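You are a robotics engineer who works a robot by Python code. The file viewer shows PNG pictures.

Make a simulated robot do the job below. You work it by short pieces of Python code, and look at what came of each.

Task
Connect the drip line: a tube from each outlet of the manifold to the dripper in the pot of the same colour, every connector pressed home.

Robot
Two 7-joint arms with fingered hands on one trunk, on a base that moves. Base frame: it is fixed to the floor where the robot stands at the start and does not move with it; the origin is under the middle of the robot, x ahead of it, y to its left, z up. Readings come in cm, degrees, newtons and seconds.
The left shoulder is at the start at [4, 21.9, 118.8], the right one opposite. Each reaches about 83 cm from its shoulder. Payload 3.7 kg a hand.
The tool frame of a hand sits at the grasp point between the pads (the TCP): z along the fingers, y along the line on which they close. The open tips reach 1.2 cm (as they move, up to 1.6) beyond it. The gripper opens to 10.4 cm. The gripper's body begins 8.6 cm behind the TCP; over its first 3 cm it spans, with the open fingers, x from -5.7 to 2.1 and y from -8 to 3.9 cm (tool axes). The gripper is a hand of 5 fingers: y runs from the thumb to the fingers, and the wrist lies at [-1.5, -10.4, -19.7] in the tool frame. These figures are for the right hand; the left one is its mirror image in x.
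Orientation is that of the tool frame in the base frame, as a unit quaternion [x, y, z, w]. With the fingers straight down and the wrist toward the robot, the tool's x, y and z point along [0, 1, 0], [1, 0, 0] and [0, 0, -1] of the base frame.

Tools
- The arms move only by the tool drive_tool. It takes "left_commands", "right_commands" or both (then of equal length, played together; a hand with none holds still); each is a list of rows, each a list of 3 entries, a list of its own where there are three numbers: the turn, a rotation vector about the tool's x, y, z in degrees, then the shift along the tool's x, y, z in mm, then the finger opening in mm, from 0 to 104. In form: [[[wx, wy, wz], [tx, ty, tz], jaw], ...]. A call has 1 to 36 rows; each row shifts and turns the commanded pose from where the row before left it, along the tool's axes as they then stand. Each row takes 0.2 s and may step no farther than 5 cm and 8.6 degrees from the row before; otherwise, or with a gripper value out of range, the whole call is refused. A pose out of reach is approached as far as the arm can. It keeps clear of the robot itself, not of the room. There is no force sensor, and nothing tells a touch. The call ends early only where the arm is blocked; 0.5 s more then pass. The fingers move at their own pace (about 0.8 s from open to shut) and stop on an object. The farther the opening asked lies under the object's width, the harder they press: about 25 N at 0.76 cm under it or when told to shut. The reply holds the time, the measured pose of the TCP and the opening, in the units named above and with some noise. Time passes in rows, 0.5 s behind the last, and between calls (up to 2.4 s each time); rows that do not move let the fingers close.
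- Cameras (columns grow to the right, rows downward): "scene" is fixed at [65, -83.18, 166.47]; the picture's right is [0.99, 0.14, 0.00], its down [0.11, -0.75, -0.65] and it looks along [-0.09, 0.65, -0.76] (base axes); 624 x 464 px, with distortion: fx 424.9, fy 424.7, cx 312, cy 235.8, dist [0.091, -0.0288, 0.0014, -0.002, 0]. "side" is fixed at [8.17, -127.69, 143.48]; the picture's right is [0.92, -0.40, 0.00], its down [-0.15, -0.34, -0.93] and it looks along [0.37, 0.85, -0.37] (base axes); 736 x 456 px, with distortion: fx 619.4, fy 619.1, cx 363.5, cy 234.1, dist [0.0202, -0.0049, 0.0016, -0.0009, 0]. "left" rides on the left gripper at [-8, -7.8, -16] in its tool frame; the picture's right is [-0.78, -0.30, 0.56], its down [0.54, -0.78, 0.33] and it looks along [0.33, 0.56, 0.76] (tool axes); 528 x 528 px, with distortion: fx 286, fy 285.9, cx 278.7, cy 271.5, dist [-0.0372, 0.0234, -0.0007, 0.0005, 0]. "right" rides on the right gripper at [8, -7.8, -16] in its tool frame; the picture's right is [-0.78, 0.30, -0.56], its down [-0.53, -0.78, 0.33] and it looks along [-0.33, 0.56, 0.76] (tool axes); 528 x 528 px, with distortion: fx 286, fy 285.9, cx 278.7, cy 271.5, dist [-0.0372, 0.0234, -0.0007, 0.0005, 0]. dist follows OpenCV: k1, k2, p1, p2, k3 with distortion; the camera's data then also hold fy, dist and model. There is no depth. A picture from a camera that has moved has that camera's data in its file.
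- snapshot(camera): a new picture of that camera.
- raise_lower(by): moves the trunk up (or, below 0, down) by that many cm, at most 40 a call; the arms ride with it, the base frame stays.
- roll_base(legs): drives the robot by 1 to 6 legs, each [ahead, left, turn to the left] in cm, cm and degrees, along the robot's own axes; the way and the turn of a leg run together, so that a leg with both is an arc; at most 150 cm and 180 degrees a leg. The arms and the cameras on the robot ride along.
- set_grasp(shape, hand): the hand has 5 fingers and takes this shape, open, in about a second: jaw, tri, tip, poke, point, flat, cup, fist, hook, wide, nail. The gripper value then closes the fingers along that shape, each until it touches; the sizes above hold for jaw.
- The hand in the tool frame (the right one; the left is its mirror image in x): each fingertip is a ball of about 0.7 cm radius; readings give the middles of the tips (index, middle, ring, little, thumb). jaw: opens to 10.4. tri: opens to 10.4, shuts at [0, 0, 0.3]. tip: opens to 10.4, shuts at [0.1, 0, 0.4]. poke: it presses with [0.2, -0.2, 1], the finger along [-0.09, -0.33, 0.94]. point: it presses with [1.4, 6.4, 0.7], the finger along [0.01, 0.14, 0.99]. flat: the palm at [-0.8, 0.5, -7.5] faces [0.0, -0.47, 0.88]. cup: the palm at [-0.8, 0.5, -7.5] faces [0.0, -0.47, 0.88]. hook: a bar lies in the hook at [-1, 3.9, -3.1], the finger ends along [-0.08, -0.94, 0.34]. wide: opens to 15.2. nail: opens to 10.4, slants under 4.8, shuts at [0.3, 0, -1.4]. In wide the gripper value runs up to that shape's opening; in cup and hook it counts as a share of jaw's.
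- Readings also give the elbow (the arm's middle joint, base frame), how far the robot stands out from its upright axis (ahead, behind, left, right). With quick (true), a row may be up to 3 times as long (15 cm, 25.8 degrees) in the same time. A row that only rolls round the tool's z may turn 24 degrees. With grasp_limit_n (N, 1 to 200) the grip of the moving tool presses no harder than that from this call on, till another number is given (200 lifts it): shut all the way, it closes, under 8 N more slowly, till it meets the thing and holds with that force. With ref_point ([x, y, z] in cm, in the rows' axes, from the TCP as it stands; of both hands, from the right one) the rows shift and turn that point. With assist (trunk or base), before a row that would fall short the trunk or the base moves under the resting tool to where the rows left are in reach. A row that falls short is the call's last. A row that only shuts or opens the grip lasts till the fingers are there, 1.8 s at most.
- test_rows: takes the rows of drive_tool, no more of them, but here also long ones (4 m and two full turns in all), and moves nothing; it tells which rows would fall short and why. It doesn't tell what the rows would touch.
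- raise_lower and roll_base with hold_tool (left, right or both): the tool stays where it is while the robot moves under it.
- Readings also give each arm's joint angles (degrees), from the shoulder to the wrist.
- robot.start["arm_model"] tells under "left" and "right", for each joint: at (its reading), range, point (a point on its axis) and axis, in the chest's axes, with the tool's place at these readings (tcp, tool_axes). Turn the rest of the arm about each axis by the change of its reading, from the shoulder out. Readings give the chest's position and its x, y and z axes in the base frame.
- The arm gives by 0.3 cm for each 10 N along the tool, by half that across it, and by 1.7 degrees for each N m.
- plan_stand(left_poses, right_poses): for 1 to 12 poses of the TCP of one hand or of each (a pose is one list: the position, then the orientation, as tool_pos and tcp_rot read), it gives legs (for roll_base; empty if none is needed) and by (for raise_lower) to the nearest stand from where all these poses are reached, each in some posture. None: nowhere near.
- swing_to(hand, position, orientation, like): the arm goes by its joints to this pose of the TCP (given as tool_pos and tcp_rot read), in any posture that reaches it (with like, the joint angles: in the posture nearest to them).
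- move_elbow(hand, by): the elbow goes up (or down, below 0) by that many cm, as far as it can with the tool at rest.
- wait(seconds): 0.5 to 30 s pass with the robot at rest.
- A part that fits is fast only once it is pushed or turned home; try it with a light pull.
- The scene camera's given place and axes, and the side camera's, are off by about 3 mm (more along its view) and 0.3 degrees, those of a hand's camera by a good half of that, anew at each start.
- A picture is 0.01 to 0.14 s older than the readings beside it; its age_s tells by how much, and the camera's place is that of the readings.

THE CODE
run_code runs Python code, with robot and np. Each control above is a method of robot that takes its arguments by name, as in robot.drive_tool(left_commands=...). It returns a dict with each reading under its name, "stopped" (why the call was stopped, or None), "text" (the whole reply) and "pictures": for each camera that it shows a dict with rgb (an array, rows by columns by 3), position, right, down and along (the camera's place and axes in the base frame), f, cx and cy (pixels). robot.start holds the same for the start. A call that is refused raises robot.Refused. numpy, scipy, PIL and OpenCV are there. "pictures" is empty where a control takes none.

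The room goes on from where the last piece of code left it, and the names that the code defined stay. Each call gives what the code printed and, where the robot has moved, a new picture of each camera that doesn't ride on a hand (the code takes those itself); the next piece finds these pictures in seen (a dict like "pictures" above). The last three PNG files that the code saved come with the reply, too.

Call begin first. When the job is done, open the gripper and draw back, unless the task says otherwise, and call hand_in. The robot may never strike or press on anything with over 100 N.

Request:
begin()

```text
The code runs in /workdir/runs/start0.
clock: 0.0
left_tool_pos: [42.63, -2.19, 118.27]
left_tcp_rot: [0.706, 0.708, 0.0, 0.0]
left_width: 10.33
left_shape: jaw
left_fingertips: [[-0.55, 5.79, 0.36], [1.06, 5.87, 0.4], [2.81, 5.96, 0.04], [4.29, 5.74, -1.88], [-0.01, -5.81, 0.2]]
left_joint angles: [113.5, 15.0, -78.0, 104.3, 79.2, -101.2, 87.0]
left_elbow: [32.36, 28.39, 131.39]
right_tool_pos: [31.23, -35.55, 119.29]
right_tcp_rot: [0.707, 0.707, 0.0, -0.001]
right_width: 10.38
right_shape: jaw
right_fingertips: [[0.56, 5.84, 0.31], [-1.05, 5.95, 0.39], [-2.84, 5.91, 0.02], [-4.34, 5.7, -1.89], [-0.03, -5.94, 0.25]]
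right_joint angles: [57.0, 83.7, -2.6, 128.3, 96.3, -107.4, 40.5]
right_elbow: [8.3, -53.3, 118.84]
trunk travel left (down, up): [-42.5, 4.6]
robot x, y, heading: [0.07, 0.22, -0.2]
stands out: [50.2, 32.6, 33.9, 60.7]
chest position: [0.16, -0.33, 118.69]
chest axes: [[1.0, 0.0, -0.0014], [0.0, 1.0, 0.0018], [0.0014, -0.0018, 1.0]]
at 0 s; pictures: scene, side
```

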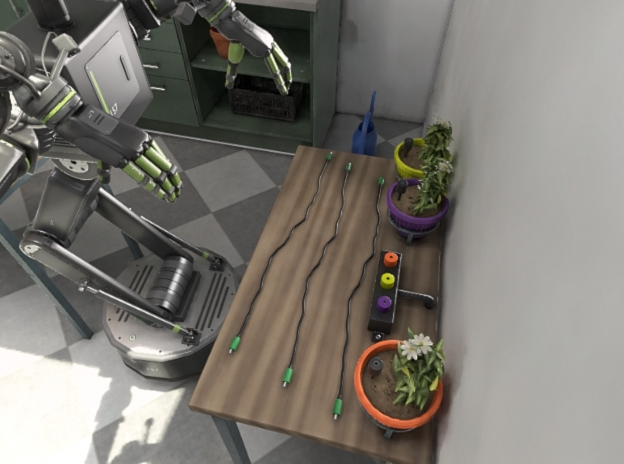

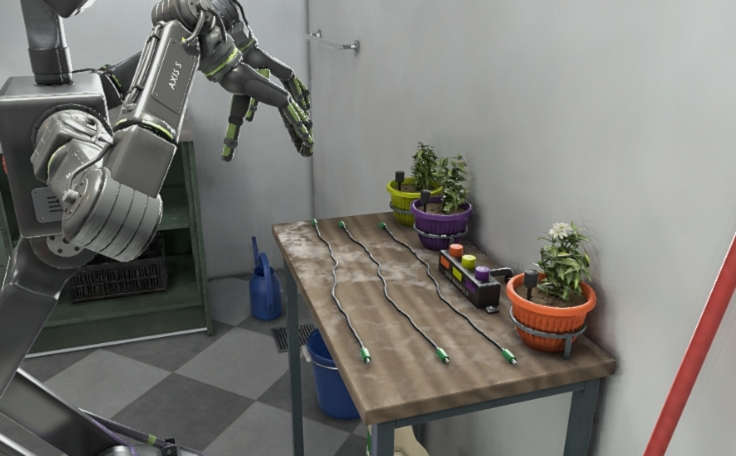

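```python
import numpy as np, cv2
from PIL import Image
print(robot.start.keys())
for k,v in robot.start.items():
    if k not in('pictures','text'): print(k,v)
P=robot.start['pictures']
for k,v in P.items():
    print(k,{a:b for a,b in v.items() if a!='rgb'})
def save(img,name,box=None,s=3):
    a=img
    if box: a=img[box[1]:box[3],box[0]:box[2]]
    a=cv2.resize(a,None,fx=s,fy=s,interpolation=cv2.INTER_CUBIC)
    Image.fromarray(a).save(name)
save(P['scene']['rgb'],'a.png',(180,100,480,460),3)
save(P['side']['rgb'],'b.png',(260,130,640,430),3)
```

```text
dict_keys(['stopped', 'text', 'clock', 'left_tool_pos', 'left_tcp_rot', 'left_width', 'left_shape', 'left_fingertips', 'left_joint angles', 'left_elbow', 'right_tool_pos', 'right_tcp_rot', 'right_width', 'right_shape', 'right_fingertips', 'right_joint angles', 'right_elbow', 'trunk travel left (down, up)', 'robot x, y, heading', 'stands out', 'chest position', 'chest axes', 'pictures', 'arm_model'])
stopped None
clock 0.0
left_tool_pos [42.63, -2.19, 118.27]
left_tcp_rot [0.706, 0.708, 0.0, 0.0]
left_width 10.33
left_shape jaw
left_fingertips [[-0.55, 5.79, 0.36], [1.06, 5.87, 0.4], [2.81, 5.96, 0.04], [4.29, 5.74, -1.88], [-0.01, -5.81, 0.2]]
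left_joint angles [113.5, 15.0, -78.0, 104.3, 79.2, -101.2, 87.0]
left_elbow [32.36, 28.39, 131.39]
right_tool_pos [31.23, -35.55, 119.29]
right_tcp_rot [0.707, 0.707, 0.0, -0.001]
right_width 10.38
right_shape jaw
right_fingertips [[0.56, 5.84, 0.31], [-1.05, 5.95, 0.39], [-2.84, 5.91, 0.02], [-4.34, 5.7, -1.89], [-0.03, -5.94, 0.25]]
right_joint angles [57.0, 83.7, -2.6, 128.3, 96.3, -107.4, 40.5]
right_elbow [8.3, -53.3, 118.84]
trunk travel left (down, up) [-42.5, 4.6]
robot x, y, heading [0.07, 0.22, -0.2]
stands out [50.2, 32.6, 33.9, 60.7]
chest position [0.16, -0.33, 118.69]
chest axes [[1.0, 0.0, -0.0014], [0.0, 1.0, 0.0018], [0.0014, -0.0018, 1.0]]
arm_model {'left': {'at': [113.48, 14.98, -77.97, 104.28, 79.24, -101.21, 86.96], 'range': [[-66.0, 170.0], [-23.0, 147.0], [-147.0, 147.0], [2.0, 144.0], [-164.0, 164.0], [-115.0, 115.0], [-172.0, 172.0]], 'point': [[3.84, 15.28, 0.04], [3.84, 22.13, 0.02], [12.26, 24.6, 3.69], [32.22, 28.46, 12.85], [33.31, 19.33, 15.52], [31.83, -0.17, 19.29], [35.14, -0.18, 14.9]], 'axis': [[0.0, -1.0, 0.0018], [-0.3998, 0.0017, 0.9166], [-0.8855, -0.2592, -0.3857], [0.4404, -0.2029, -0.8746], [0.0746, 0.979, -0.1896], [-0.7968, -0.0559, -0.6017], [-0.6027, 0.0018, 0.7979]], 'slides': [False, False, False, False, False, False, False], 'tcp': [42.29, -1.72, -0.42], 'tool_axes': [[-0.0012, 1.0, -0.0032], [1.0, 0.0012, 0.0011], [0.0012, -0.0032, -1.0]]}, 'right': {'at': [57.01, 83.69, -2.57, 128.35, 96.28, -107.42, 40.53], 'range': [[-66.0, 170.0], [-23.0, 147.0], [-147.0, 147.0], [2.0, 144.0], [-164.0, 164.0], [-115.0, 115.0], [-172.0, 172.0]], 'point': [[3.84, -14.85, 0.09], [3.84, -21.7, 0.1], [4.71, -31.16, -0.45], [7.92, -53.22, -0.1], [12.51, -48.94, 7.14], [20.43, -36.56, 20.57], [23.75, -36.58, 16.18]], 'axis': [[0.0, -1.0,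 0.0018], [-0.5433, -0.0015, -0.8395], [0.0922, -0.9941, -0.0579], [-0.8092, -0.1087, 0.5773], [0.3978, 0.6218, 0.6747], [0.5182, -0.7591, 0.394], [0.6033, -0.0022, -0.7975]], 'slides': [False, False, False, False, False, False, False], 'tcp': [30.91, -35.12, 0.86], 'tool_axes': [[0.0002, 1.0, -0.0026], [1.0, -0.0002, 0.0018], [0.0018, -0.0026, -1.0]]}}
scene {'position': array([ 65.  , -83.18, 166.47]), 'right': array([0.9903, 0.1386, 0.    ]), 'down': array([ 0.1051, -0.7514, -0.6514]), 'along': array([-0.0903,  0.6452, -0.7587]), 'f': 424.9, 'cx': 312.0, 'cy': 235.8, 'fy': 424.7, 'dist': array([ 0.091 , -0.0288,  0.0014, -0.002 ,  0.    ]), 'model': 'radial', 'age_s': 0.023}
right {'position': array([ 23.65, -27.52, 135.33]), 'right': array([ 0.2971, -0.7769,  0.5551]), 'down': array([-0.7776, -0.5341, -0.3314]), 'along': array([ 0.5541, -0.3333, -0.7628]), 'f': 286.0, 'cx': 278.7, 'cy': 271.5, 'fy': 285.9, 'dist': array([-0.0372,  0.0234, -0.0007,  0.0005,  0.    ]), 'model': 'radial', 'age_s': 0.047}
left {'position': array([ 34.97, -10.31, 134.03]), 'right': array([-0.2971, -0.7763, -0.5558]), 'down': array([-0.7785,  0.534 , -0.3296]), 'along': array([ 0.5527,  0.3348, -0.7631]), 'f': 286.0, 'cx': 278.7, 'cy': 271.5, 'fy': 285.9, 'dist': array([-0.0372,  0.0234, -0.0007,  0.0005,  0.    ]), 'model': 'radial', 'age_s': 0.04}
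side {'position': array([   8.17, -127.69,  143.48]), 'right': array([ 0.9187, -0.395 ,  0.    ]), 'down': array([-0.1462, -0.3399, -0.929 ]), 'along': array([ 0.367 ,  0.8535, -0.37  ]), 'f': 619.4, 'cx': 363.5, 'cy': 234.1, 'fy': 619.1, 'dist': array([ 0.0202, -0.0049,  0.0016, -0.0009,  0.    ]), 'model': 'radial', 'age_s': 0.026}
at 0 s; pictures: a.png, b.png
```

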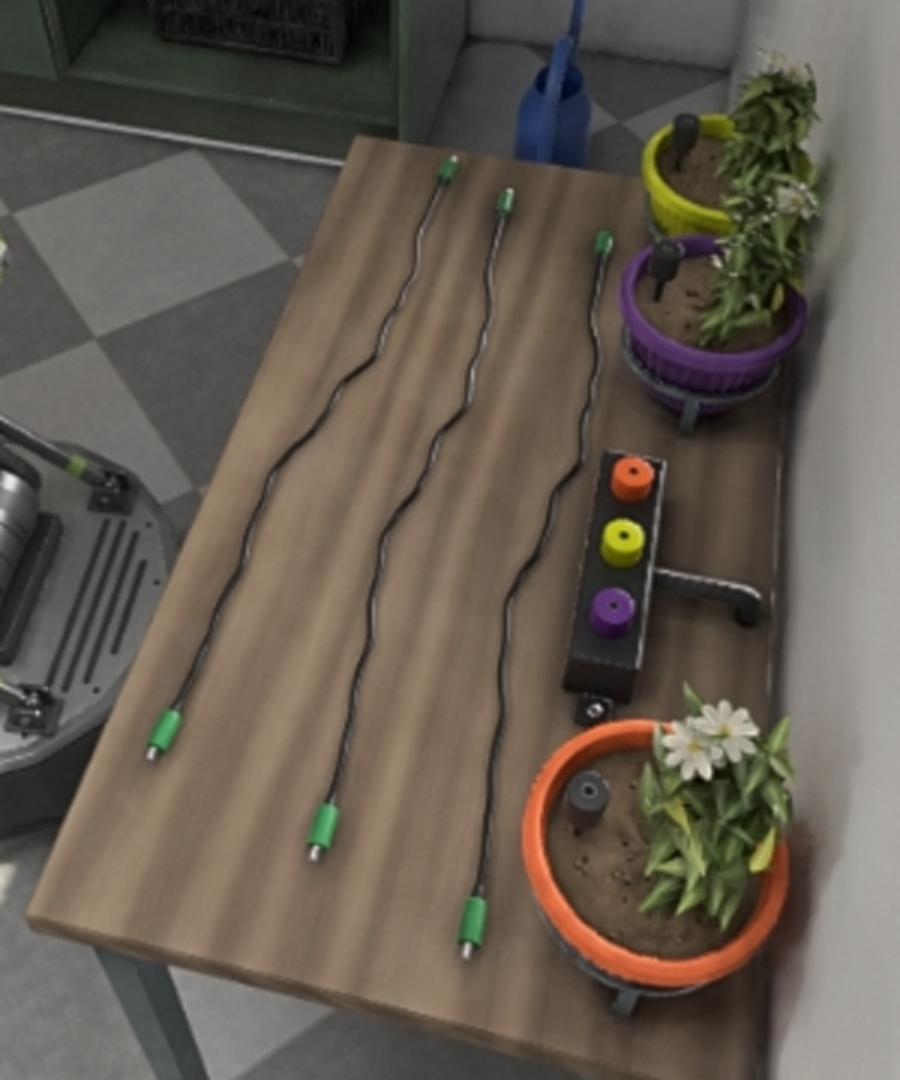

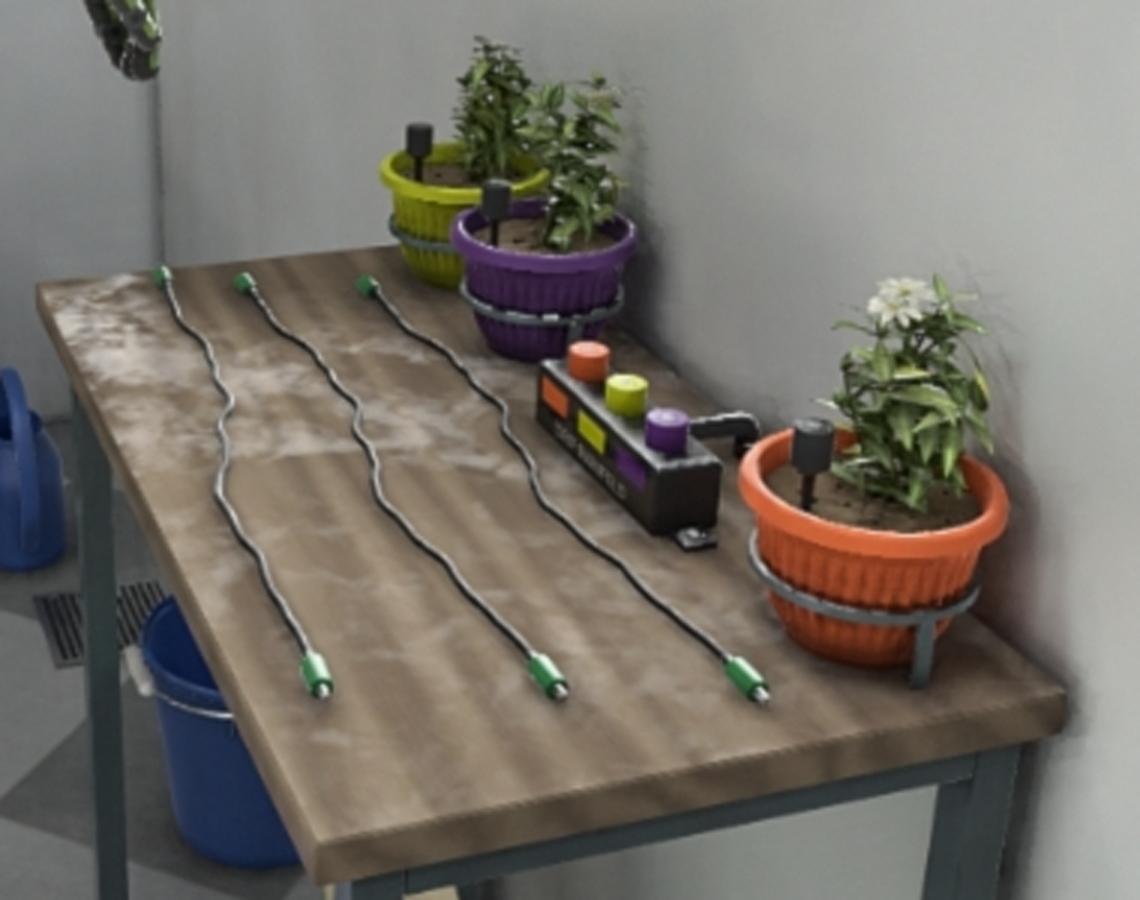

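```python
from scipy.spatial.transform import Rotation as R
def K(c): return np.array([[c['f'],0,c['cx']],[0,c.get('fy',c['f']),c['cy']],[0,0,1.]])
def Rc(c): return np.array([c['right'],c['down'],c['along']])
def ray(c,uv):
    n=cv2.undistortPoints(np.array([[uv]],float),K(c),np.array(c['dist'],float))[0,0]
    d=Rc(c).T@np.array([n[0],n[1],1.]); return np.array(c['position'],float),d/np.linalg.norm(d)
def proj(c,p):
    p=np.atleast_2d(np.array(p,float))
    q=(p-np.array(c['position']))@Rc(c).T
    uv,_=cv2.projectPoints(q,np.zeros(3),np.zeros(3),K(c),np.array(c['dist'],float))
    return uv[:,0].squeeze()
def tri(obs):
    A=np.zeros((3,3));b=np.zeros(3)
    rs=[ray(c,uv) for c,uv in obs]
    for o,d in rs:
        M=np.eye(3)-np.outer(d,d);A+=M;b+=M@o
    p=np.linalg.solve(A,b)
    return p,[round(float(np.linalg.norm(np.cross(p-o,d))),2) for o,d in rs]
def onz(c,uv,z):
    o,d=ray(c,uv); return o+d*(z-o[2])/d[2]
np.set_printoptions(precision=2,suppress=True,linewidth=150)
S,D=P['scene'],P['side']
def s(u,v): return (S,(180+(u+.5)/3-.5,100+(v+.5)/3-.5))
def d(u,v): return (D,(260+(u+.5)/3-.5,130+(v+.5)/3-.5))
pts={'m_or':(s(633,469),d(589,347)),'m_ye':(s(624,535),d(627,380)),'m_pu':(s(614,605),d(667,415)),
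'd_or':(s(590,790),d(814,425)),'d_pu':(s(668,247),d(497,184)),'d_ye':(s(686,120),d(419,126)),
'A_r':(s(165,731),d(316,673)),'B_r':(s(323,826),d(547,673)),'C_r':(s(473,921),d(746,678)),
'A_l':(s(448,171),d(162,277)),'B_l':(s(506,203),d(244,285)),'C_l':(s(603,243),d(367,287)),
'A_rt':(s(151,757),d(323,692)),'B_rt':(s(314,858),d(561,693)),'C_rt':(s(467,957),d(764,698)),
'corner':(s(28,915),d(316,845)),'corner2':(s(355,138),d(38,285))}
for k,v in pts.items(): print(k,*tri(v))
save(P['left']['rgb'],'a.png',None,2);save(P['right']['rgb'],'b.png',None,2)
```

```text
m_or [ 74.18 -23.79  92.56] [0.08, 0.08]
m_ye [ 73.65 -29.69  92.46] [0.04, 0.04]
m_pu [ 73.1  -35.45  92.38] [0.01, 0.01]
d_or [ 71.38 -51.86  99.09] [0.07, 0.07]
d_pu [75.53 -7.23 99.63] [0.07, 0.07]
d_ye [76.86  8.86 99.84] [0.03, 0.03]
A_r [ 43.83 -45.46  86.01] [0.03, 0.03]
B_r [ 55.67 -50.59  86.09] [0.05, 0.05]
C_r [ 65.84 -55.06  85.86] [0.1, 0.1]
A_l [56.05 16.12 86.58] [0.21, 0.21]
B_l [62.14 12.34 86.3 ] [0.12, 0.12]
C_l [71.6   7.68 86.39] [0.03, 0.03]
A_rt [ 43.41 -47.41  86.05] [0.03, 0.03]
B_rt [ 55.44 -52.62  86.03] [0.0, 0.0]
C_rt [ 65.65 -57.11  85.81] [0.03, 0.03]
corner [ 38.42 -57.87  84.8 ] [0.02, 0.02]
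corner2 [46.12 20.77 85.81] [0.06, 0.06]
at 0 s; pictures: a.png, b.png
```

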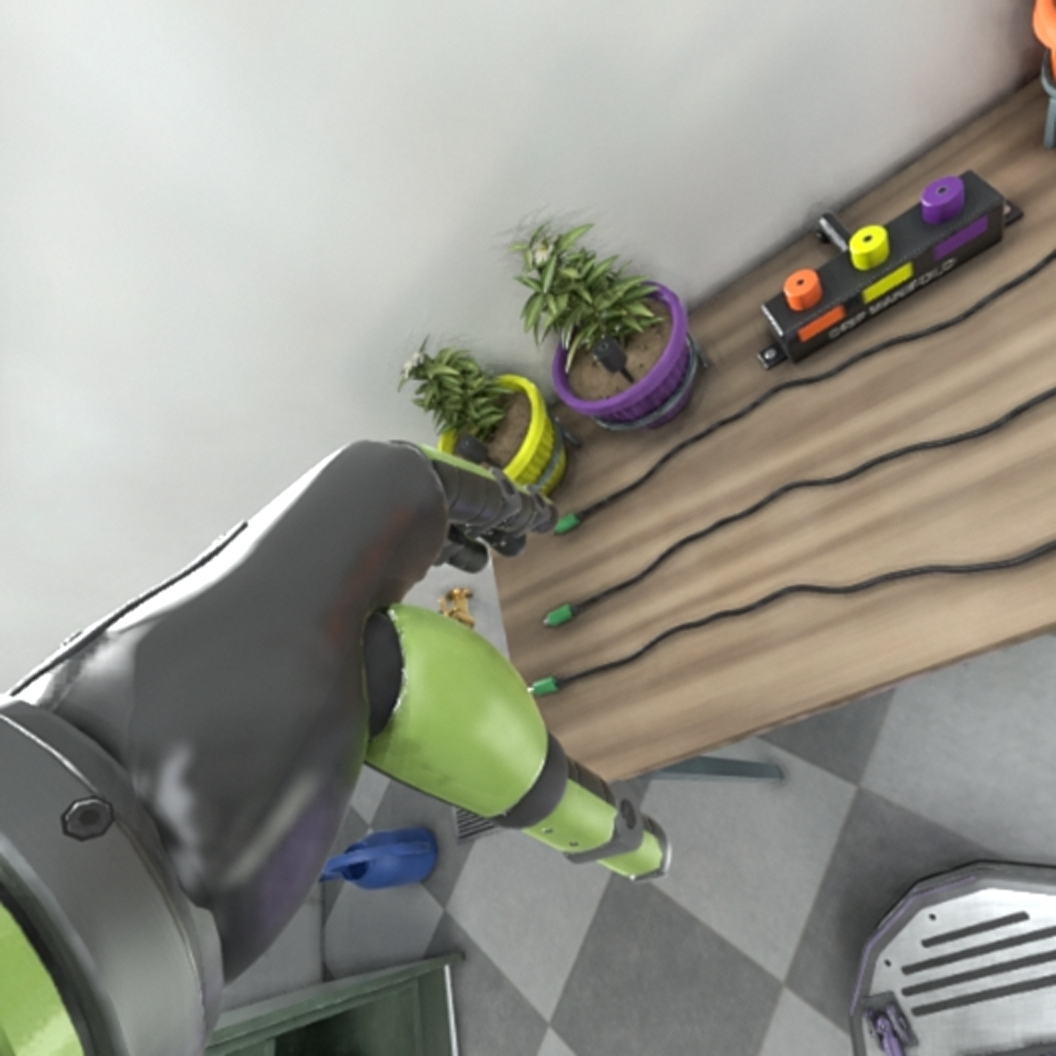

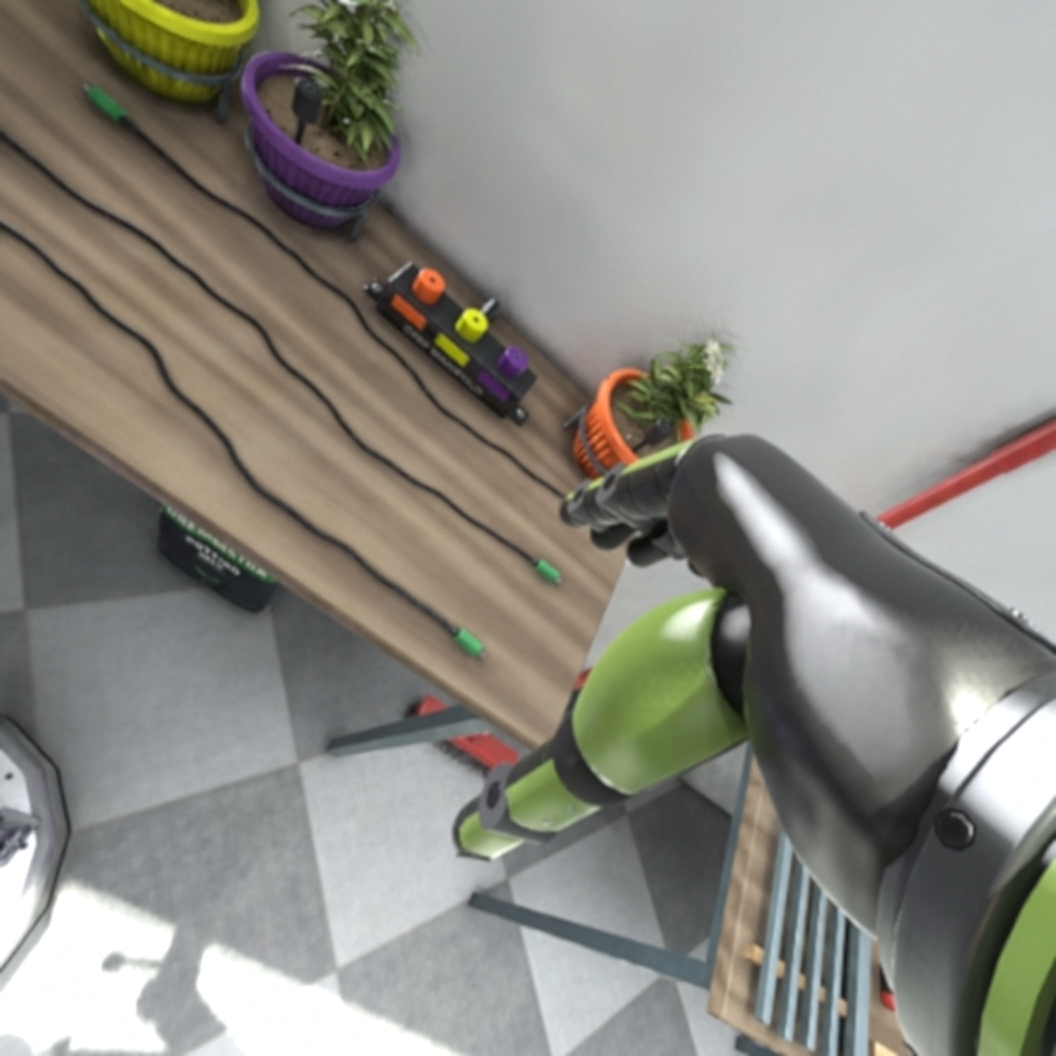

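```python
Z=[0,0,0]
for sh in ['tri','tip','nail']:
    r=robot.set_grasp(shape=sh,hand='right')
    print(sh,'open',r['right_width'],r['right_fingertips'])
    for w in [40,15,0]:
        r=robot.drive_tool(right_commands=[[Z,Z,w]]*2)
        print(sh,w,r['right_width'],r['right_fingertips'])
        if w==15:
            im=robot.snapshot(camera='side')['pictures']['side']['rgb']
            im2=robot.snapshot(camera='scene')['pictures']['scene']['rgb']
            im3=robot.snapshot(camera='right')['pictures']['right']['rgb']
            a=np.hstack([cv2.resize(im[20:200,170:350],(528,528),interpolation=cv2.INTER_CUBIC),cv2.resize(im2[60:240,40:220],(528,528),interpolation=cv2.INTER_CUBIC),im3])
            Image.fromarray(a).save(sh+'.png')
print(r['text'], r['pictures'].keys())
```

```text
tri open 10.18 [[0.74, 5.8, 0.26], [-0.92, 5.9, 0.43], [-2.48, -0.83, -5.02], [-3.67, -0.87, -5.48], [-0.03, -5.94, 0.25]]
tri 40 4.02 [[0.75, 2.59, 0.47], [-0.9, 2.72, 0.34], [-2.52, -0.76, -5.57], [-3.74, -0.86, -6.03], [-0.02, -2.63, 0.31]]
tri 15 1.58 [[0.89, 1.39, 0.38], [-0.93, 1.44, 0.4], [-2.56, -0.74, -5.49], [-3.5, -0.8, -6.2], [-0.01, -1.46, 0.27]]
tri 0 0.01 [[0.9, 0.16, 0.44], [-0.99, 0.0, 0.22], [-2.47, -0.7, -5.97], [-3.6, -0.72, -6.57], [-0.01, 0.13, 0.09]]
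tip open 9.9 [[0.1, 5.77, 0.28], [-0.89, -0.65, -4.53], [-2.52, -0.72, -5.84], [-3.75, -0.84, -6.35], [0.01, -5.38, 0.36]]
tip 40 3.63 [[-0.02, 2.67, 0.37], [-0.88, -0.38, -4.69], [-2.54, -0.73, -5.55], [-3.59, -0.8, -6.21], [-0.01, -2.81, 0.26]]
tip 15 1.53 [[0.06, 1.51, 0.35], [-0.88, -0.38, -4.69], [-2.54, -0.73, -5.55], [-3.57, -0.81, -6.16], [0.03, -1.47, 0.24]]
tip 0 0.0 [[0.22, 0.4, 0.42], [-0.89, -0.41, -5.17], [-2.54, -0.72, -6.03], [-3.61, -0.7, -6.6], [-0.12, -0.36, 0.3]]
nail open 9.65 [[0.02, 5.41, 0.41], [-0.92, -0.38, -4.91], [-2.55, -0.84, -5.79], [-3.72, -0.71, -6.44], [0.03, -5.65, 0.36]]
nail 40 4.25 [[0.14, 2.66, -1.43], [-0.92, -0.39, -4.64], [-2.51, -0.72, -5.58], [-3.57, -0.74, -6.21], [0.1, -2.72, -1.54]]
nail 15 1.48 [[0.33, 1.4, -1.4], [-0.92, -0.39, -4.64], [-2.48, -0.65, -5.43], [-3.68, -0.79, -6.23], [0.27, -1.53, -1.43]]
nail 0 0.01 [[0.44, 0.39, -1.46], [-0.94, -0.45, -4.87], [-2.57, -0.7, -5.65], [-3.61, -0.75, -6.3], [0.24, -0.72, -1.63]]
clock: 18.5
left_tool_pos: [42.63, -2.17, 118.27]
left_tcp_rot: [0.706, 0.708, 0.001, -0.001]
left_width: 10.33
left_shape: jaw
left_fingertips: [[-0.55, 5.79, 0.36], [1.06, 5.87, 0.4], [2.81, 5.96, 0.04], [4.29, 5.74, -1.88], [-0.01, -5.81, 0.2]]
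left_joint angles: [113.5, 15.0, -78.0, 104.2, 79.3, -101.3, 86.9]
left_elbow: [32.36, 28.39, 131.39]
right_tool_pos: [31.19, -35.52, 119.53]
right_tcp_rot: [0.707, 0.707, 0.0, -0.001]
right_width: 0.01
right_shape: nail
right_fingertips: [[0.44, 0.39, -1.46], [-0.94, -0.45, -4.87], [-2.57, -0.7, -5.65], [-3.61, -0.75, -6.3], [0.24, -0.72, -1.63]]
right_joint angles: [59.9, 82.3, -4.4, 128.3, 96.1, -109.0, 41.1]
right_elbow: [8.85, -53.25, 118.31]
right joints allow a turn about the tool's z of: [10.0, -100.0]
trunk travel left (down, up): [-42.5, 4.6]
robot x, y, heading: [0.07, 0.22, -0.2]
stands out: [50.2, 32.6, 33.9, 60.7]
chest position: [0.16, -0.33, 118.69]
chest axes: [[1.0, 0.0, -0.0014], [0.0, 1.0, 0.0018], [0.0014, -0.0018, 1.0]] dict_keys([])
at 19 s; pictures: scene, side, tri.png, tip.png, nail.png
```

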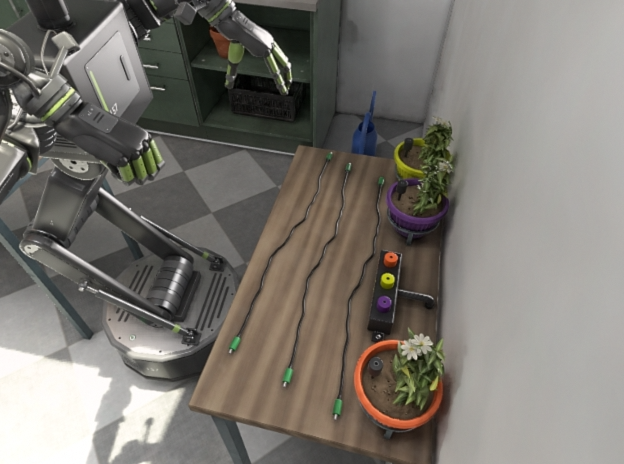

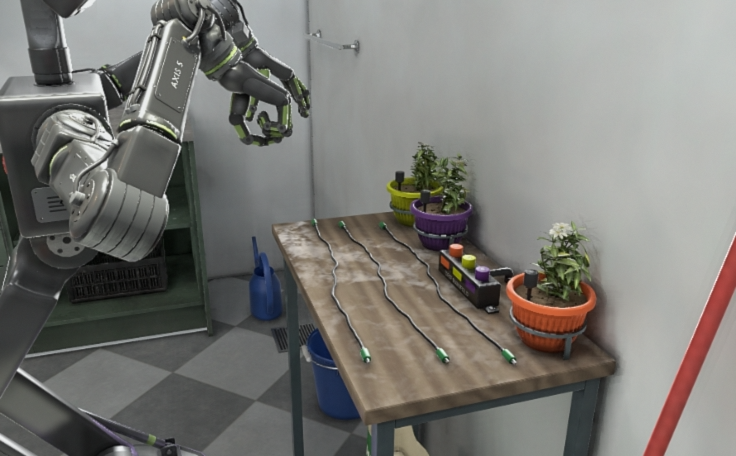

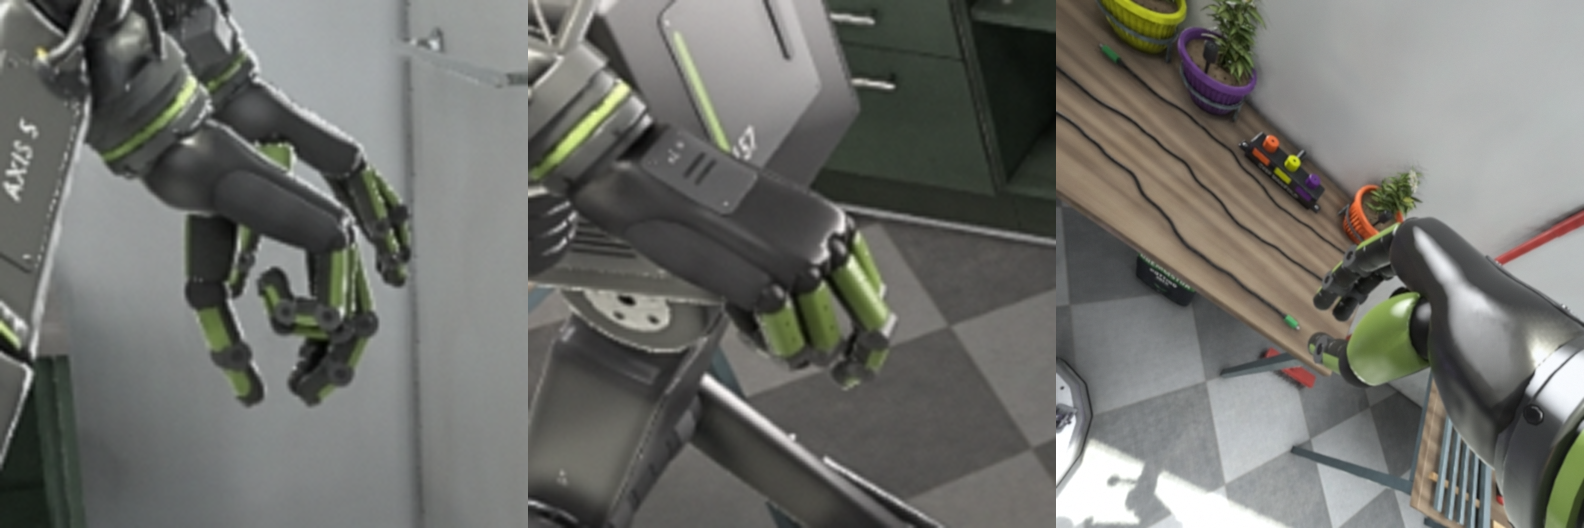

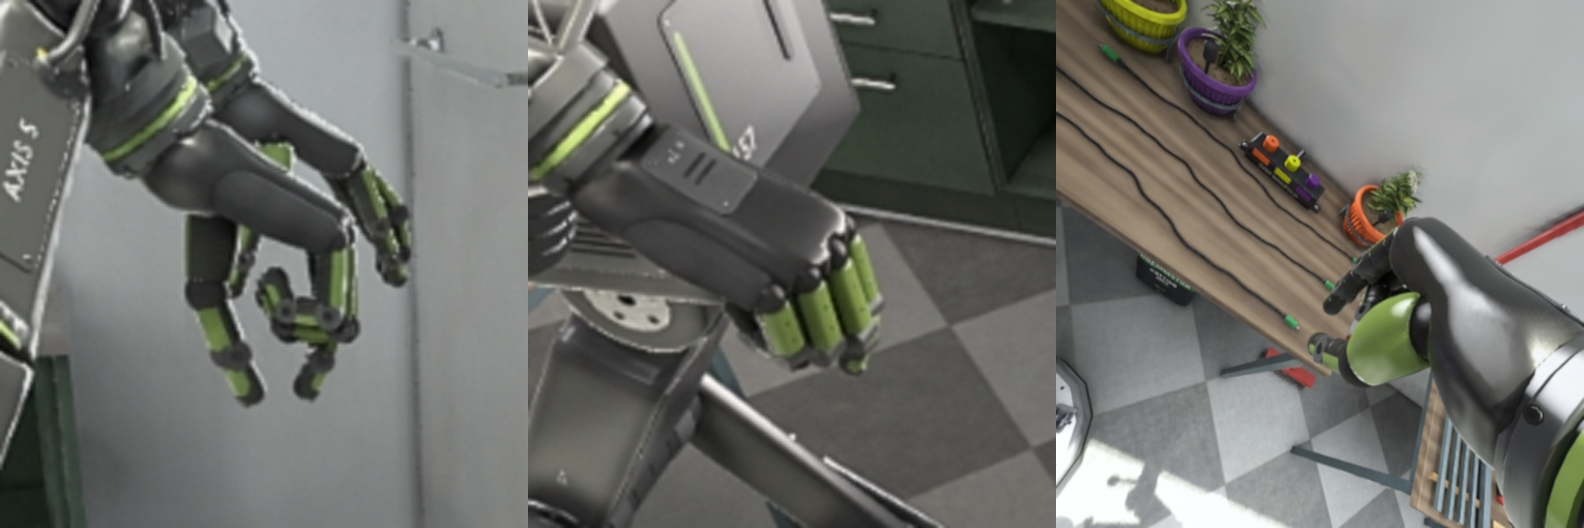

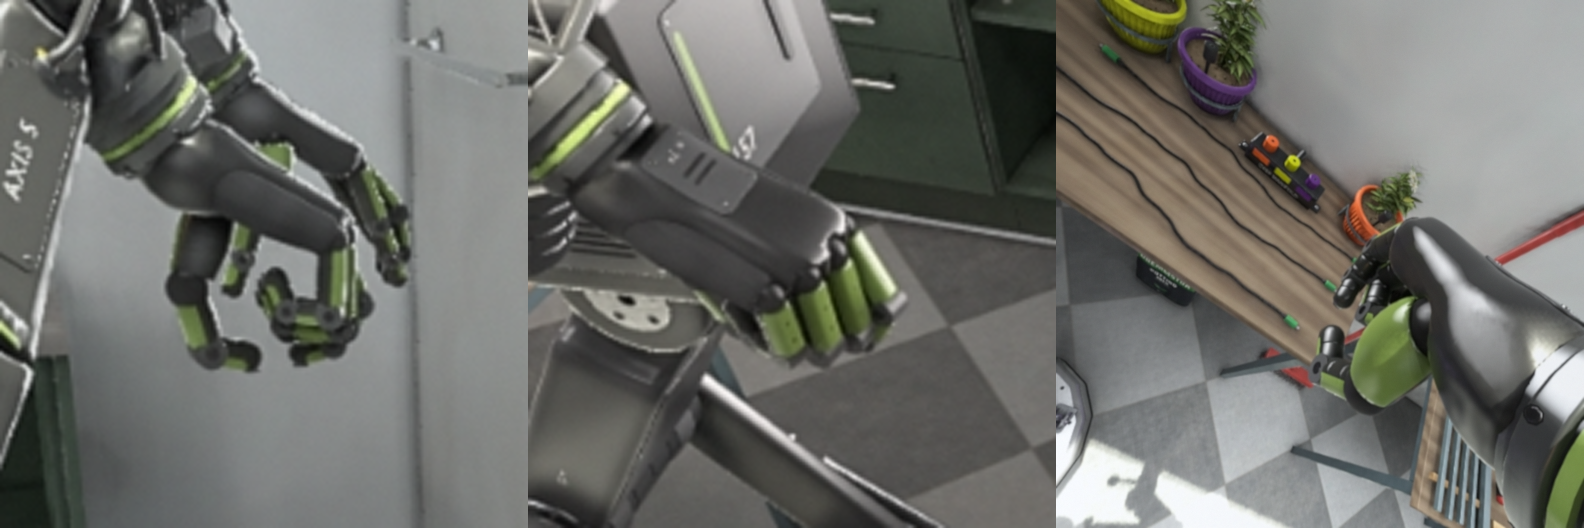

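```python
from scipy.optimize import least_squares
AM=robot.start['arm_model']
ST={'r':r}
def upd(r):
    if 'left_tool_pos' in r: ST['r']=r
    return r
def pose(h,r=None):
    r=r or ST['r']; return np.array(r[h+'_tool_pos'],float),R.from_quat(r[h+'_tcp_rot']).as_matrix()
def chest(r=None):
    r=r or ST['r']; return np.array(r['chest position'],float),np.array(r['chest axes'],float).T
def fk(h,q):
    m=AM[h]; Rr=np.eye(3); t=np.zeros(3); ps=[]
    for i in range(7):
        p=np.array(m['point'][i]); a=np.array(m['axis'][i]); a=a/np.linalg.norm(a)
        Ri=R.from_rotvec(a*np.radians(q[i]-m['at'][i])).as_matrix()
        ps.append(Rr@p+t)
        t=t+Rr@(p-Ri@p); Rr=Rr@Ri
    return Rr@np.array(m['tcp'])+t, Rr@np.array(m['tool_axes']).T, np.array(ps)
p,M,ps=fk('right',r['right_joint angles']); cp,cM=chest()
print(cp+cM@p,pose('right')[0]); print(cM@M)
def ik(h,pos,M,cp,cM=np.eye(3),q0=None,n=12,seed=0):
    rg=np.array(AM[h]['range']); mid=rg.mean(1); hw=(rg[:,1]-rg[:,0])/2
    pl=cM.T@(np.array(pos)-cp); Ml=cM.T@M
    def f(q):
        p,Mm,_=fk(h,q)
        return np.r_[p-pl,R.from_matrix(Mm@Ml.T).as_rotvec()*30,0.15*((q-mid)/hw)**3]
    rs=np.random.RandomState(seed); out=[]
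    for i in range(n):
        x0=np.clip(q0,rg[:,0]+1,rg[:,1]-1) if (q0 is not None and i==0) else mid+hw*rs.uniform(-.7,.7,7)
        s_=least_squares(f,x0,bounds=(rg[:,0],rg[:,1]),max_nfev=60)
        if np.linalg.norm(s_.fun[:6])<0.15:
            q=s_.x; mar=np.min(np.minimum(q-rg[:,0],rg[:,1]-q))
            if not any(np.abs(q-o[1]).max()<12 for o in out): out.append((round(mar,1),q,(cp+fk(h,q)[2]@cM.T)))
    return sorted(out,key=lambda o:-o[0])
def unit(v): v=np.array(v,float); return v/np.linalg.norm(v)
def frame(a,b,sx,t):
    # a: barb direction (world); b: approach direction at t=0 (perp to a); sx: +1 barb toward tool +x ; t tilt
    a=unit(a); b=unit(np.array(b)-np.dot(b,a)*a); t=np.radians(t)
    z=b*np.cos(t)+a*np.sin(t); x=sx*(a*np.cos(t)-b*np.sin(t)); y=np.cross(z,x)
    return np.array([x,y,z]).T
def hd(deg): return np.array([np.cos(np.radians(deg)),np.sin(np.radians(deg)),0])
import time
t0=time.time()
cp=np.array([0,0,118.7])
for name,h,pos,M in [
 ('pickR hs','right',[66,-55,86],frame([0,-1,0],[0,0,-1],-1,20)),
 ('pickL idx','right',[71,8,86],frame([0,1,0],[0,0,-1],1,20)),
 ('ins hs y0','right',[73,-35,94],frame([0,0,-1],hd(0),-1,20)),
 ('ins hs y30','right',[73,-35,94],frame([0,0,-1],hd(30),-1,20)),
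 ('ins idx y0','right',[73,-24,94],frame([0,0,-1],hd(0),1,30)),
 ('ins idx y-30','right',[73,-24,94],frame([0,0,-1],hd(-30),1,30)),
 ]:
    print(name)
    for o in ik(h,pos,M,cp,n=6): print('  ',o[0],o[1].round(0),'elbow',o[2][3].round(0),'wr',o[2][5].round(0))
print(time.time()-t0)
```

```text
[ 31.03 -35.27 119.62] [ 31.19 -35.52 119.53]
[[-0.  1.  0.]
 [ 1.  0. -0.]
 [-0.  0. -1.]]
pickR hs
   23.6 [ 77.  15.  99.  26. 110.  38. 120.] elbow [ 33. -32. 112.] wr [ 56. -50. 105.]
   23.5 [ 64.  36. -39.  26.  44. -44. -22.] elbow [ 28. -39. 109.] wr [ 56. -50. 105.]
   23.5 [ 67.  38. -53.  26.  55. -42. -19.] elbow [ 28. -40. 110.] wr [ 56. -50. 105.]
pickL idx
ins hs y0
   27.7 [ 38.   5.  -2.  64. -50. -47. 134.] elbow [ 25. -24.  95.] wr [ 54. -25.  99.]
   26.3 [ 39.  12. -14.  64. 138.  53. -39.] elbow [ 25. -28.  96.] wr [ 54. -25.  99.]
   10.9 [ 50.  28. -51.  64. -21. -64. 161.] elbow [ 27. -35. 101.] wr [ 54. -25.  99.]
   8.2 [  83.   30. -120.   64.   14.  -66. -164.] elbow [ 32. -36. 115.] wr [ 54. -25.  99.]
ins hs y30
   52.8 [ 37.  30. -21.  67.   5. -26. 110.] elbow [ 22. -37.  98.] wr [ 51. -35.  99.]
   42.2 [ 34.  19.  -2.  67.  11. -28.  85.] elbow [ 22. -32.  95.] wr [ 51. -35.  99.]
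   19.2 [  84.   44. -121.   67.  -16.  -32. -153.] elbow [ 28. -42. 115.] wr [ 51. -35.  99.]
   0.0 [  39.    1.   28.   67. -164.   33. -136.] elbow [ 25. -23.  95.] wr [ 51. -36.  99.]
   0.0 [  86.   43. -125.   67.  164.   33.   30.] elbow [ 28. -42. 116.] wr [ 51. -36.  99.]
ins idx y0
   52.7 [ 62.  37. -60.  55. -65.  34.  52.] elbow [ 28. -39. 107.] wr [ 57. -34. 105.]
   48.2 [  51.   26.  -26.   55.   84.  -49. -124.] elbow [ 27. -35. 102.] wr [ 57. -34. 105.]
   46.7 [  59.   34.  -50.   55.  106.  -38. -125.] elbow [ 28. -38. 106.] wr [ 57. -34. 105.]
   0.0 [ 95.  -5. 136.  55. -49. -68. 172.] elbow [ 36. -20. 120.] wr [ 57. -34. 105.]
ins idx y-30
   57.8 [ 59.  35. -62.  72.  26. -31. -29.] elbow [ 28. -38. 106.] wr [ 54. -25. 105.]
   52.9 [ 51.  30. -46.  72.  27. -35. -44.] elbow [ 27. -36. 102.] wr [ 54. -25. 105.]
   9.6 [  44.   21.  -27.   72. -154.   40.  119.] elbow [ 26. -32.  99.] wr [ 54. -25. 105.]
   0.0 [103. -16. 147.  72. -25. -42. 161.] elbow [ 34. -14. 124.] wr [ 54. -25. 105.]
6.188814401626587
at 19 s; pictures: none, as the robot has not moved
```

```python
CMD={h:pose(h) for h in('left','right')}
JAW={'left':104,'right':15}
def mkrows(p0,M0,p1,M1,jaw,step=3.0,ang=7.0,nmin=1):
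    rv=R.from_matrix(M0.T@M1).as_rotvec()
    n=max(nmin,int(np.ceil(max(np.linalg.norm(p1-p0)/step,np.degrees(np.linalg.norm(rv))/ang))))
    rows=[];M=M0.copy()
    for i in range(n):
        rows.append([list(map(float,np.degrees(rv)/n)),list(map(float,M.T@(p1-p0)/n*10)),float(jaw)])
        M=M@R.from_rotvec(rv/n).as_matrix()
    return rows
def status(h):
    r=ST['r'];p,M=pose(h)
    print(h,'t',r['clock'],'pos',p,'err',p-CMD[h][0],'rot err',np.degrees(R.from_matrix(M@CMD[h][1].T).as_rotvec()),'w',r[h+'_width'],'q',np.round(r[h+'_joint angles']),'elb',np.round(r[h+'_elbow']),'stopped',r['stopped'])
def go(h,p1=None,M1=None,jaw=None,step=3.0,ang=7.0,nmin=1,test=False,quiet=False,**kw):
    p0,M0=CMD[h]
    p1=p0 if p1 is None else np.array(p1,float); M1=M0 if M1 is None else M1
    jaw=JAW[h] if jaw is None else jaw
    rows=mkrows(p0,M0,p1,M1,jaw,step,ang,nmin)
    if test:
        rr=robot.test_rows(**{h+'_commands':mkrows(p0,M0,p1,M1,jaw,max(step,np.linalg.norm(p1-p0)/30),7)}); print(rr['text']); return rr
    JAW[h]=jaw
    for i in range(0,len(rows),36):
        r=upd(robot.drive_tool(**{h+'_commands':rows[i:i+36]},**kw))
        if r['stopped']:
            print('STOPPED',r['stopped']); CMD[h]=pose(h); status(h); raise RuntimeError(r['text'][:600])
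    CMD[h]=(p1,M1)
    if not quiet: status(h)
    return r
def sync(h): CMD[h]=pose(h)
def snap(c):
    r=robot.snapshot(camera=c); upd(r); im=r['pictures'][c]; im['r']=ST['r']; return im
DOWN=np.array([[0,1,0],[1,0,0],[0,0,-1.]]).T
r=upd(robot.set_grasp(shape='tri',hand='right'))
sync('right')
go('right',[54,-56,103],DOWN,test=True)
go('right',[54,-56,103],DOWN)
im=snap('right'); V=[im]; save(im['rgb'],'a.png',None,2)
print({a:b for a,b in im.items() if a not in('rgb','r')}); print(ST['r']['text'])
```

```text
every row is in reach
right fingertips at the last pose, as now bent (base frame): [[59.6, -55.1, 102.7], [59.5, -56.8, 102.7], [53.2, -58.4, 108.6], [53.1, -59.5, 109.3], [48.2, -55.9, 102.9]]
right t 23.2 pos [ 53.87 -56.   103.02] err [-0.13  0.    0.02] rot err [0.08 0.08 0.  ] w 1.54 q [ 57.  66. -28.  68.  71. -76. -10.] elb [ 17. -50. 113.] stopped None
{'position': array([ 46.24, -47.89, 119.  ]), 'right': array([ 0.3 , -0.78,  0.55]), 'down': array([-0.78, -0.53, -0.33]), 'along': array([ 0.55, -0.33, -0.76]), 'f': 286.0, 'cx': 278.7, 'cy': 271.5, 'fy': 285.9, 'dist': array([-0.04,  0.02, -0.  ,  0.  ,  0.  ]), 'model': 'radial', 'age_s': 0.021}
clock: 23.2
left_tool_pos: [42.63, -2.17, 118.27]
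left_tcp_rot: [0.706, 0.708, 0.0, -0.001]
left_width: 10.33
left_shape: jaw
left_fingertips: [[-0.55, 5.79, 0.36], [1.06, 5.87, 0.4], [2.81, 5.96, 0.04], [4.29, 5.74, -1.88], [-0.01, -5.81, 0.2]]
left_joint angles: [113.6, 15.1, -77.9, 104.5, 79.4, -101.3, 87.0]
left_elbow: [32.21, 28.29, 131.55]
right_tool_pos: [53.87, -56.0, 103.02]
right_tcp_rot: [0.707, 0.707, 0.0, -0.001]
right_width: 1.54
right_shape: tri
right_fingertips: [[0.81, 1.37, 0.34], [-0.76, 1.46, 0.37], [-2.57, -0.7, -5.65], [-3.69, -0.8, -6.2], [-0.04, -1.47, 0.27]]
right_joint angles: [56.8, 66.0, -28.2, 67.8, 71.1, -75.8, -9.9]
right_elbow: [16.59, -50.42, 112.8]
right joints allow a turn about the tool's z of: [130.0, -40.0]
trunk travel left (down, up): [-42.5, 4.6]
robot x, y, heading: [0.07, 0.22, -0.2]
stands out: [59.3, 32.6, 33.9, 62.2]
chest position: [0.26, -0.27, 118.87]
chest axes: [[1.0, 0.0, -0.0022], [0.0, 1.0, 0.0022], [0.0022, -0.0022, 1.0]]
at 23 s; pictures: scene, side, a.png
```

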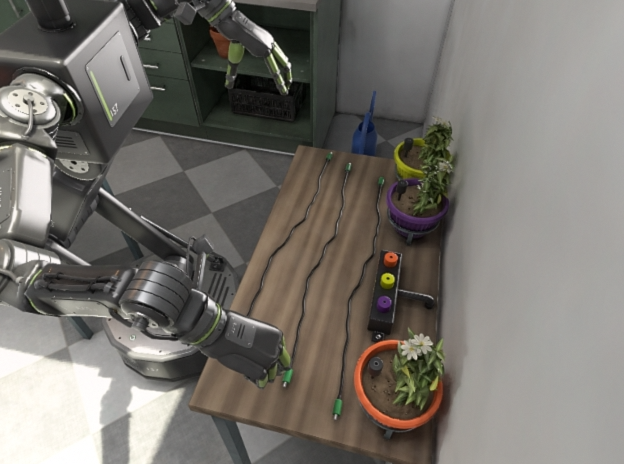

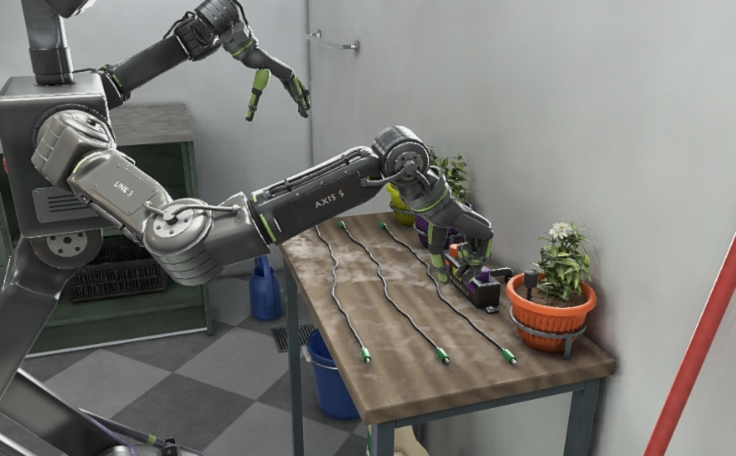

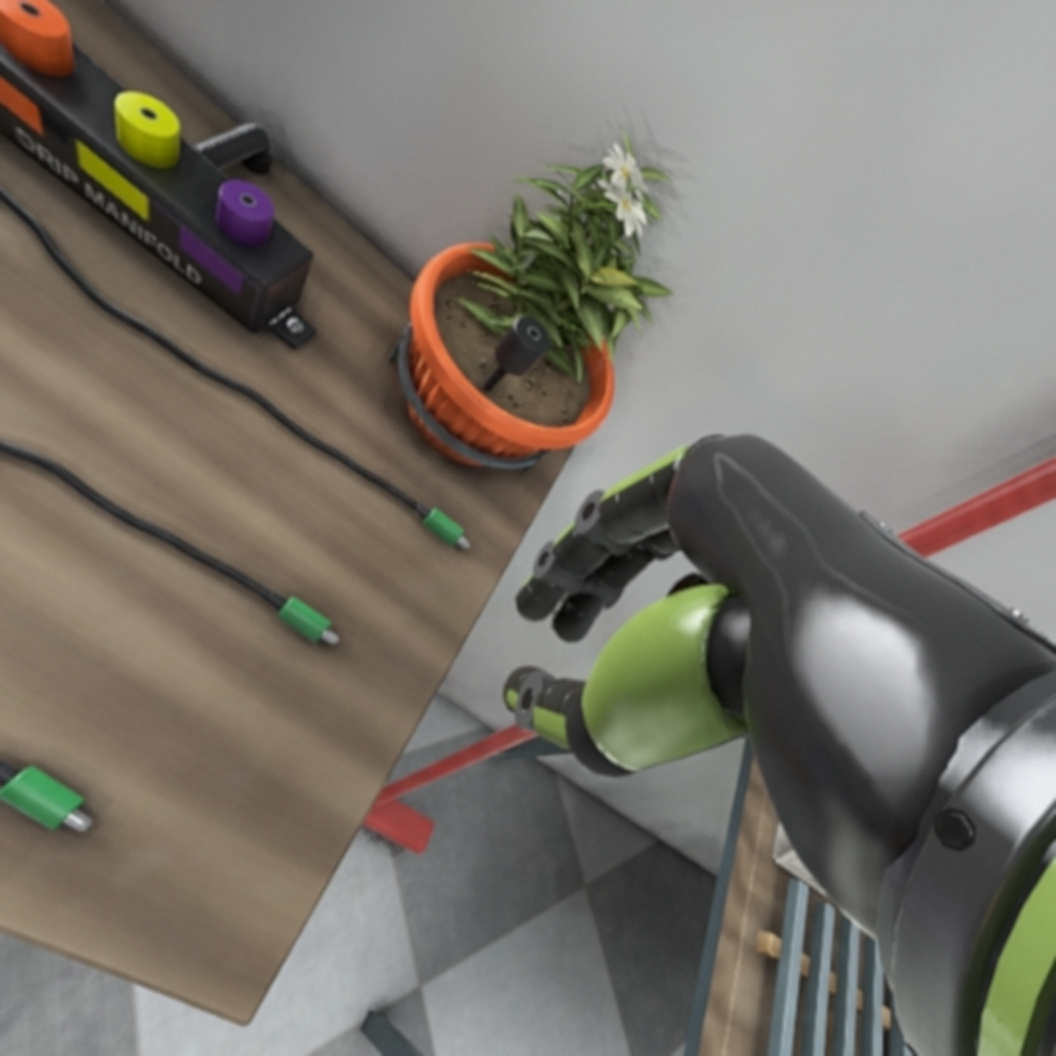

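```python
go('right',[55,-56,91],DOWN)
im=snap('right'); V.append(im); save(im['rgb'],'a.png',None,2)
go('right',[58,-46,104],DOWN)
go('right',[66,-40,101],DOWN)
im=snap('right'); V.append(im); save(im['rgb'],'b.png',None,2)
go('right',[65,-40,108],DOWN)
go('right',[65,-56,107],DOWN)
im=snap('right'); V.append(im); save(im['rgb'],'c.png',None,2)
```

```text
right t 24.9 pos [ 54.75 -55.99  90.9 ] err [-0.25  0.01 -0.1 ] rot err [0.08 0.08 0.  ] w 1.54 q [ 43.  62. -28.  63.  72. -60. -14.] elb [ 16. -49. 108.] stopped None
right t 26.6 pos [ 57.93 -45.92 103.98] err [-0.07  0.08 -0.02] rot err [0.08 0.08 0.  ] w 1.54 q [ 61.  57. -31.  76.  61. -80.   5.] elb [ 21. -48. 111.] stopped None
right t 27.9 pos [ 65.91 -39.92 101.  ] err [-0.09  0.08  0.  ] rot err [ 0.   -0.16  0.  ] w 1.51 q [ 68.  41. -37.  61.  52. -75.   4.] elb [ 28. -42. 111.] stopped None
right t 29.6 pos [ 64.97 -40.04 107.83] err [-0.03 -0.04 -0.17] rot err [ 0.   -0.16  0.  ] w 1.51 q [ 76.  42. -38.  62.  53. -82.   5.] elb [ 28. -42. 114.] stopped None
right t 31.6 pos [ 65.1  -54.35 107.26] err [0.1  1.65 0.26] rot err [ 0.   -0.16  0.  ] w 1.51 q [ 94.  37. -36.  12.  54. -71. -31.] elb [ 30. -40. 122.] stopped None
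at 32 s; pictures: scene, side, a.png, b.png, c.png
```

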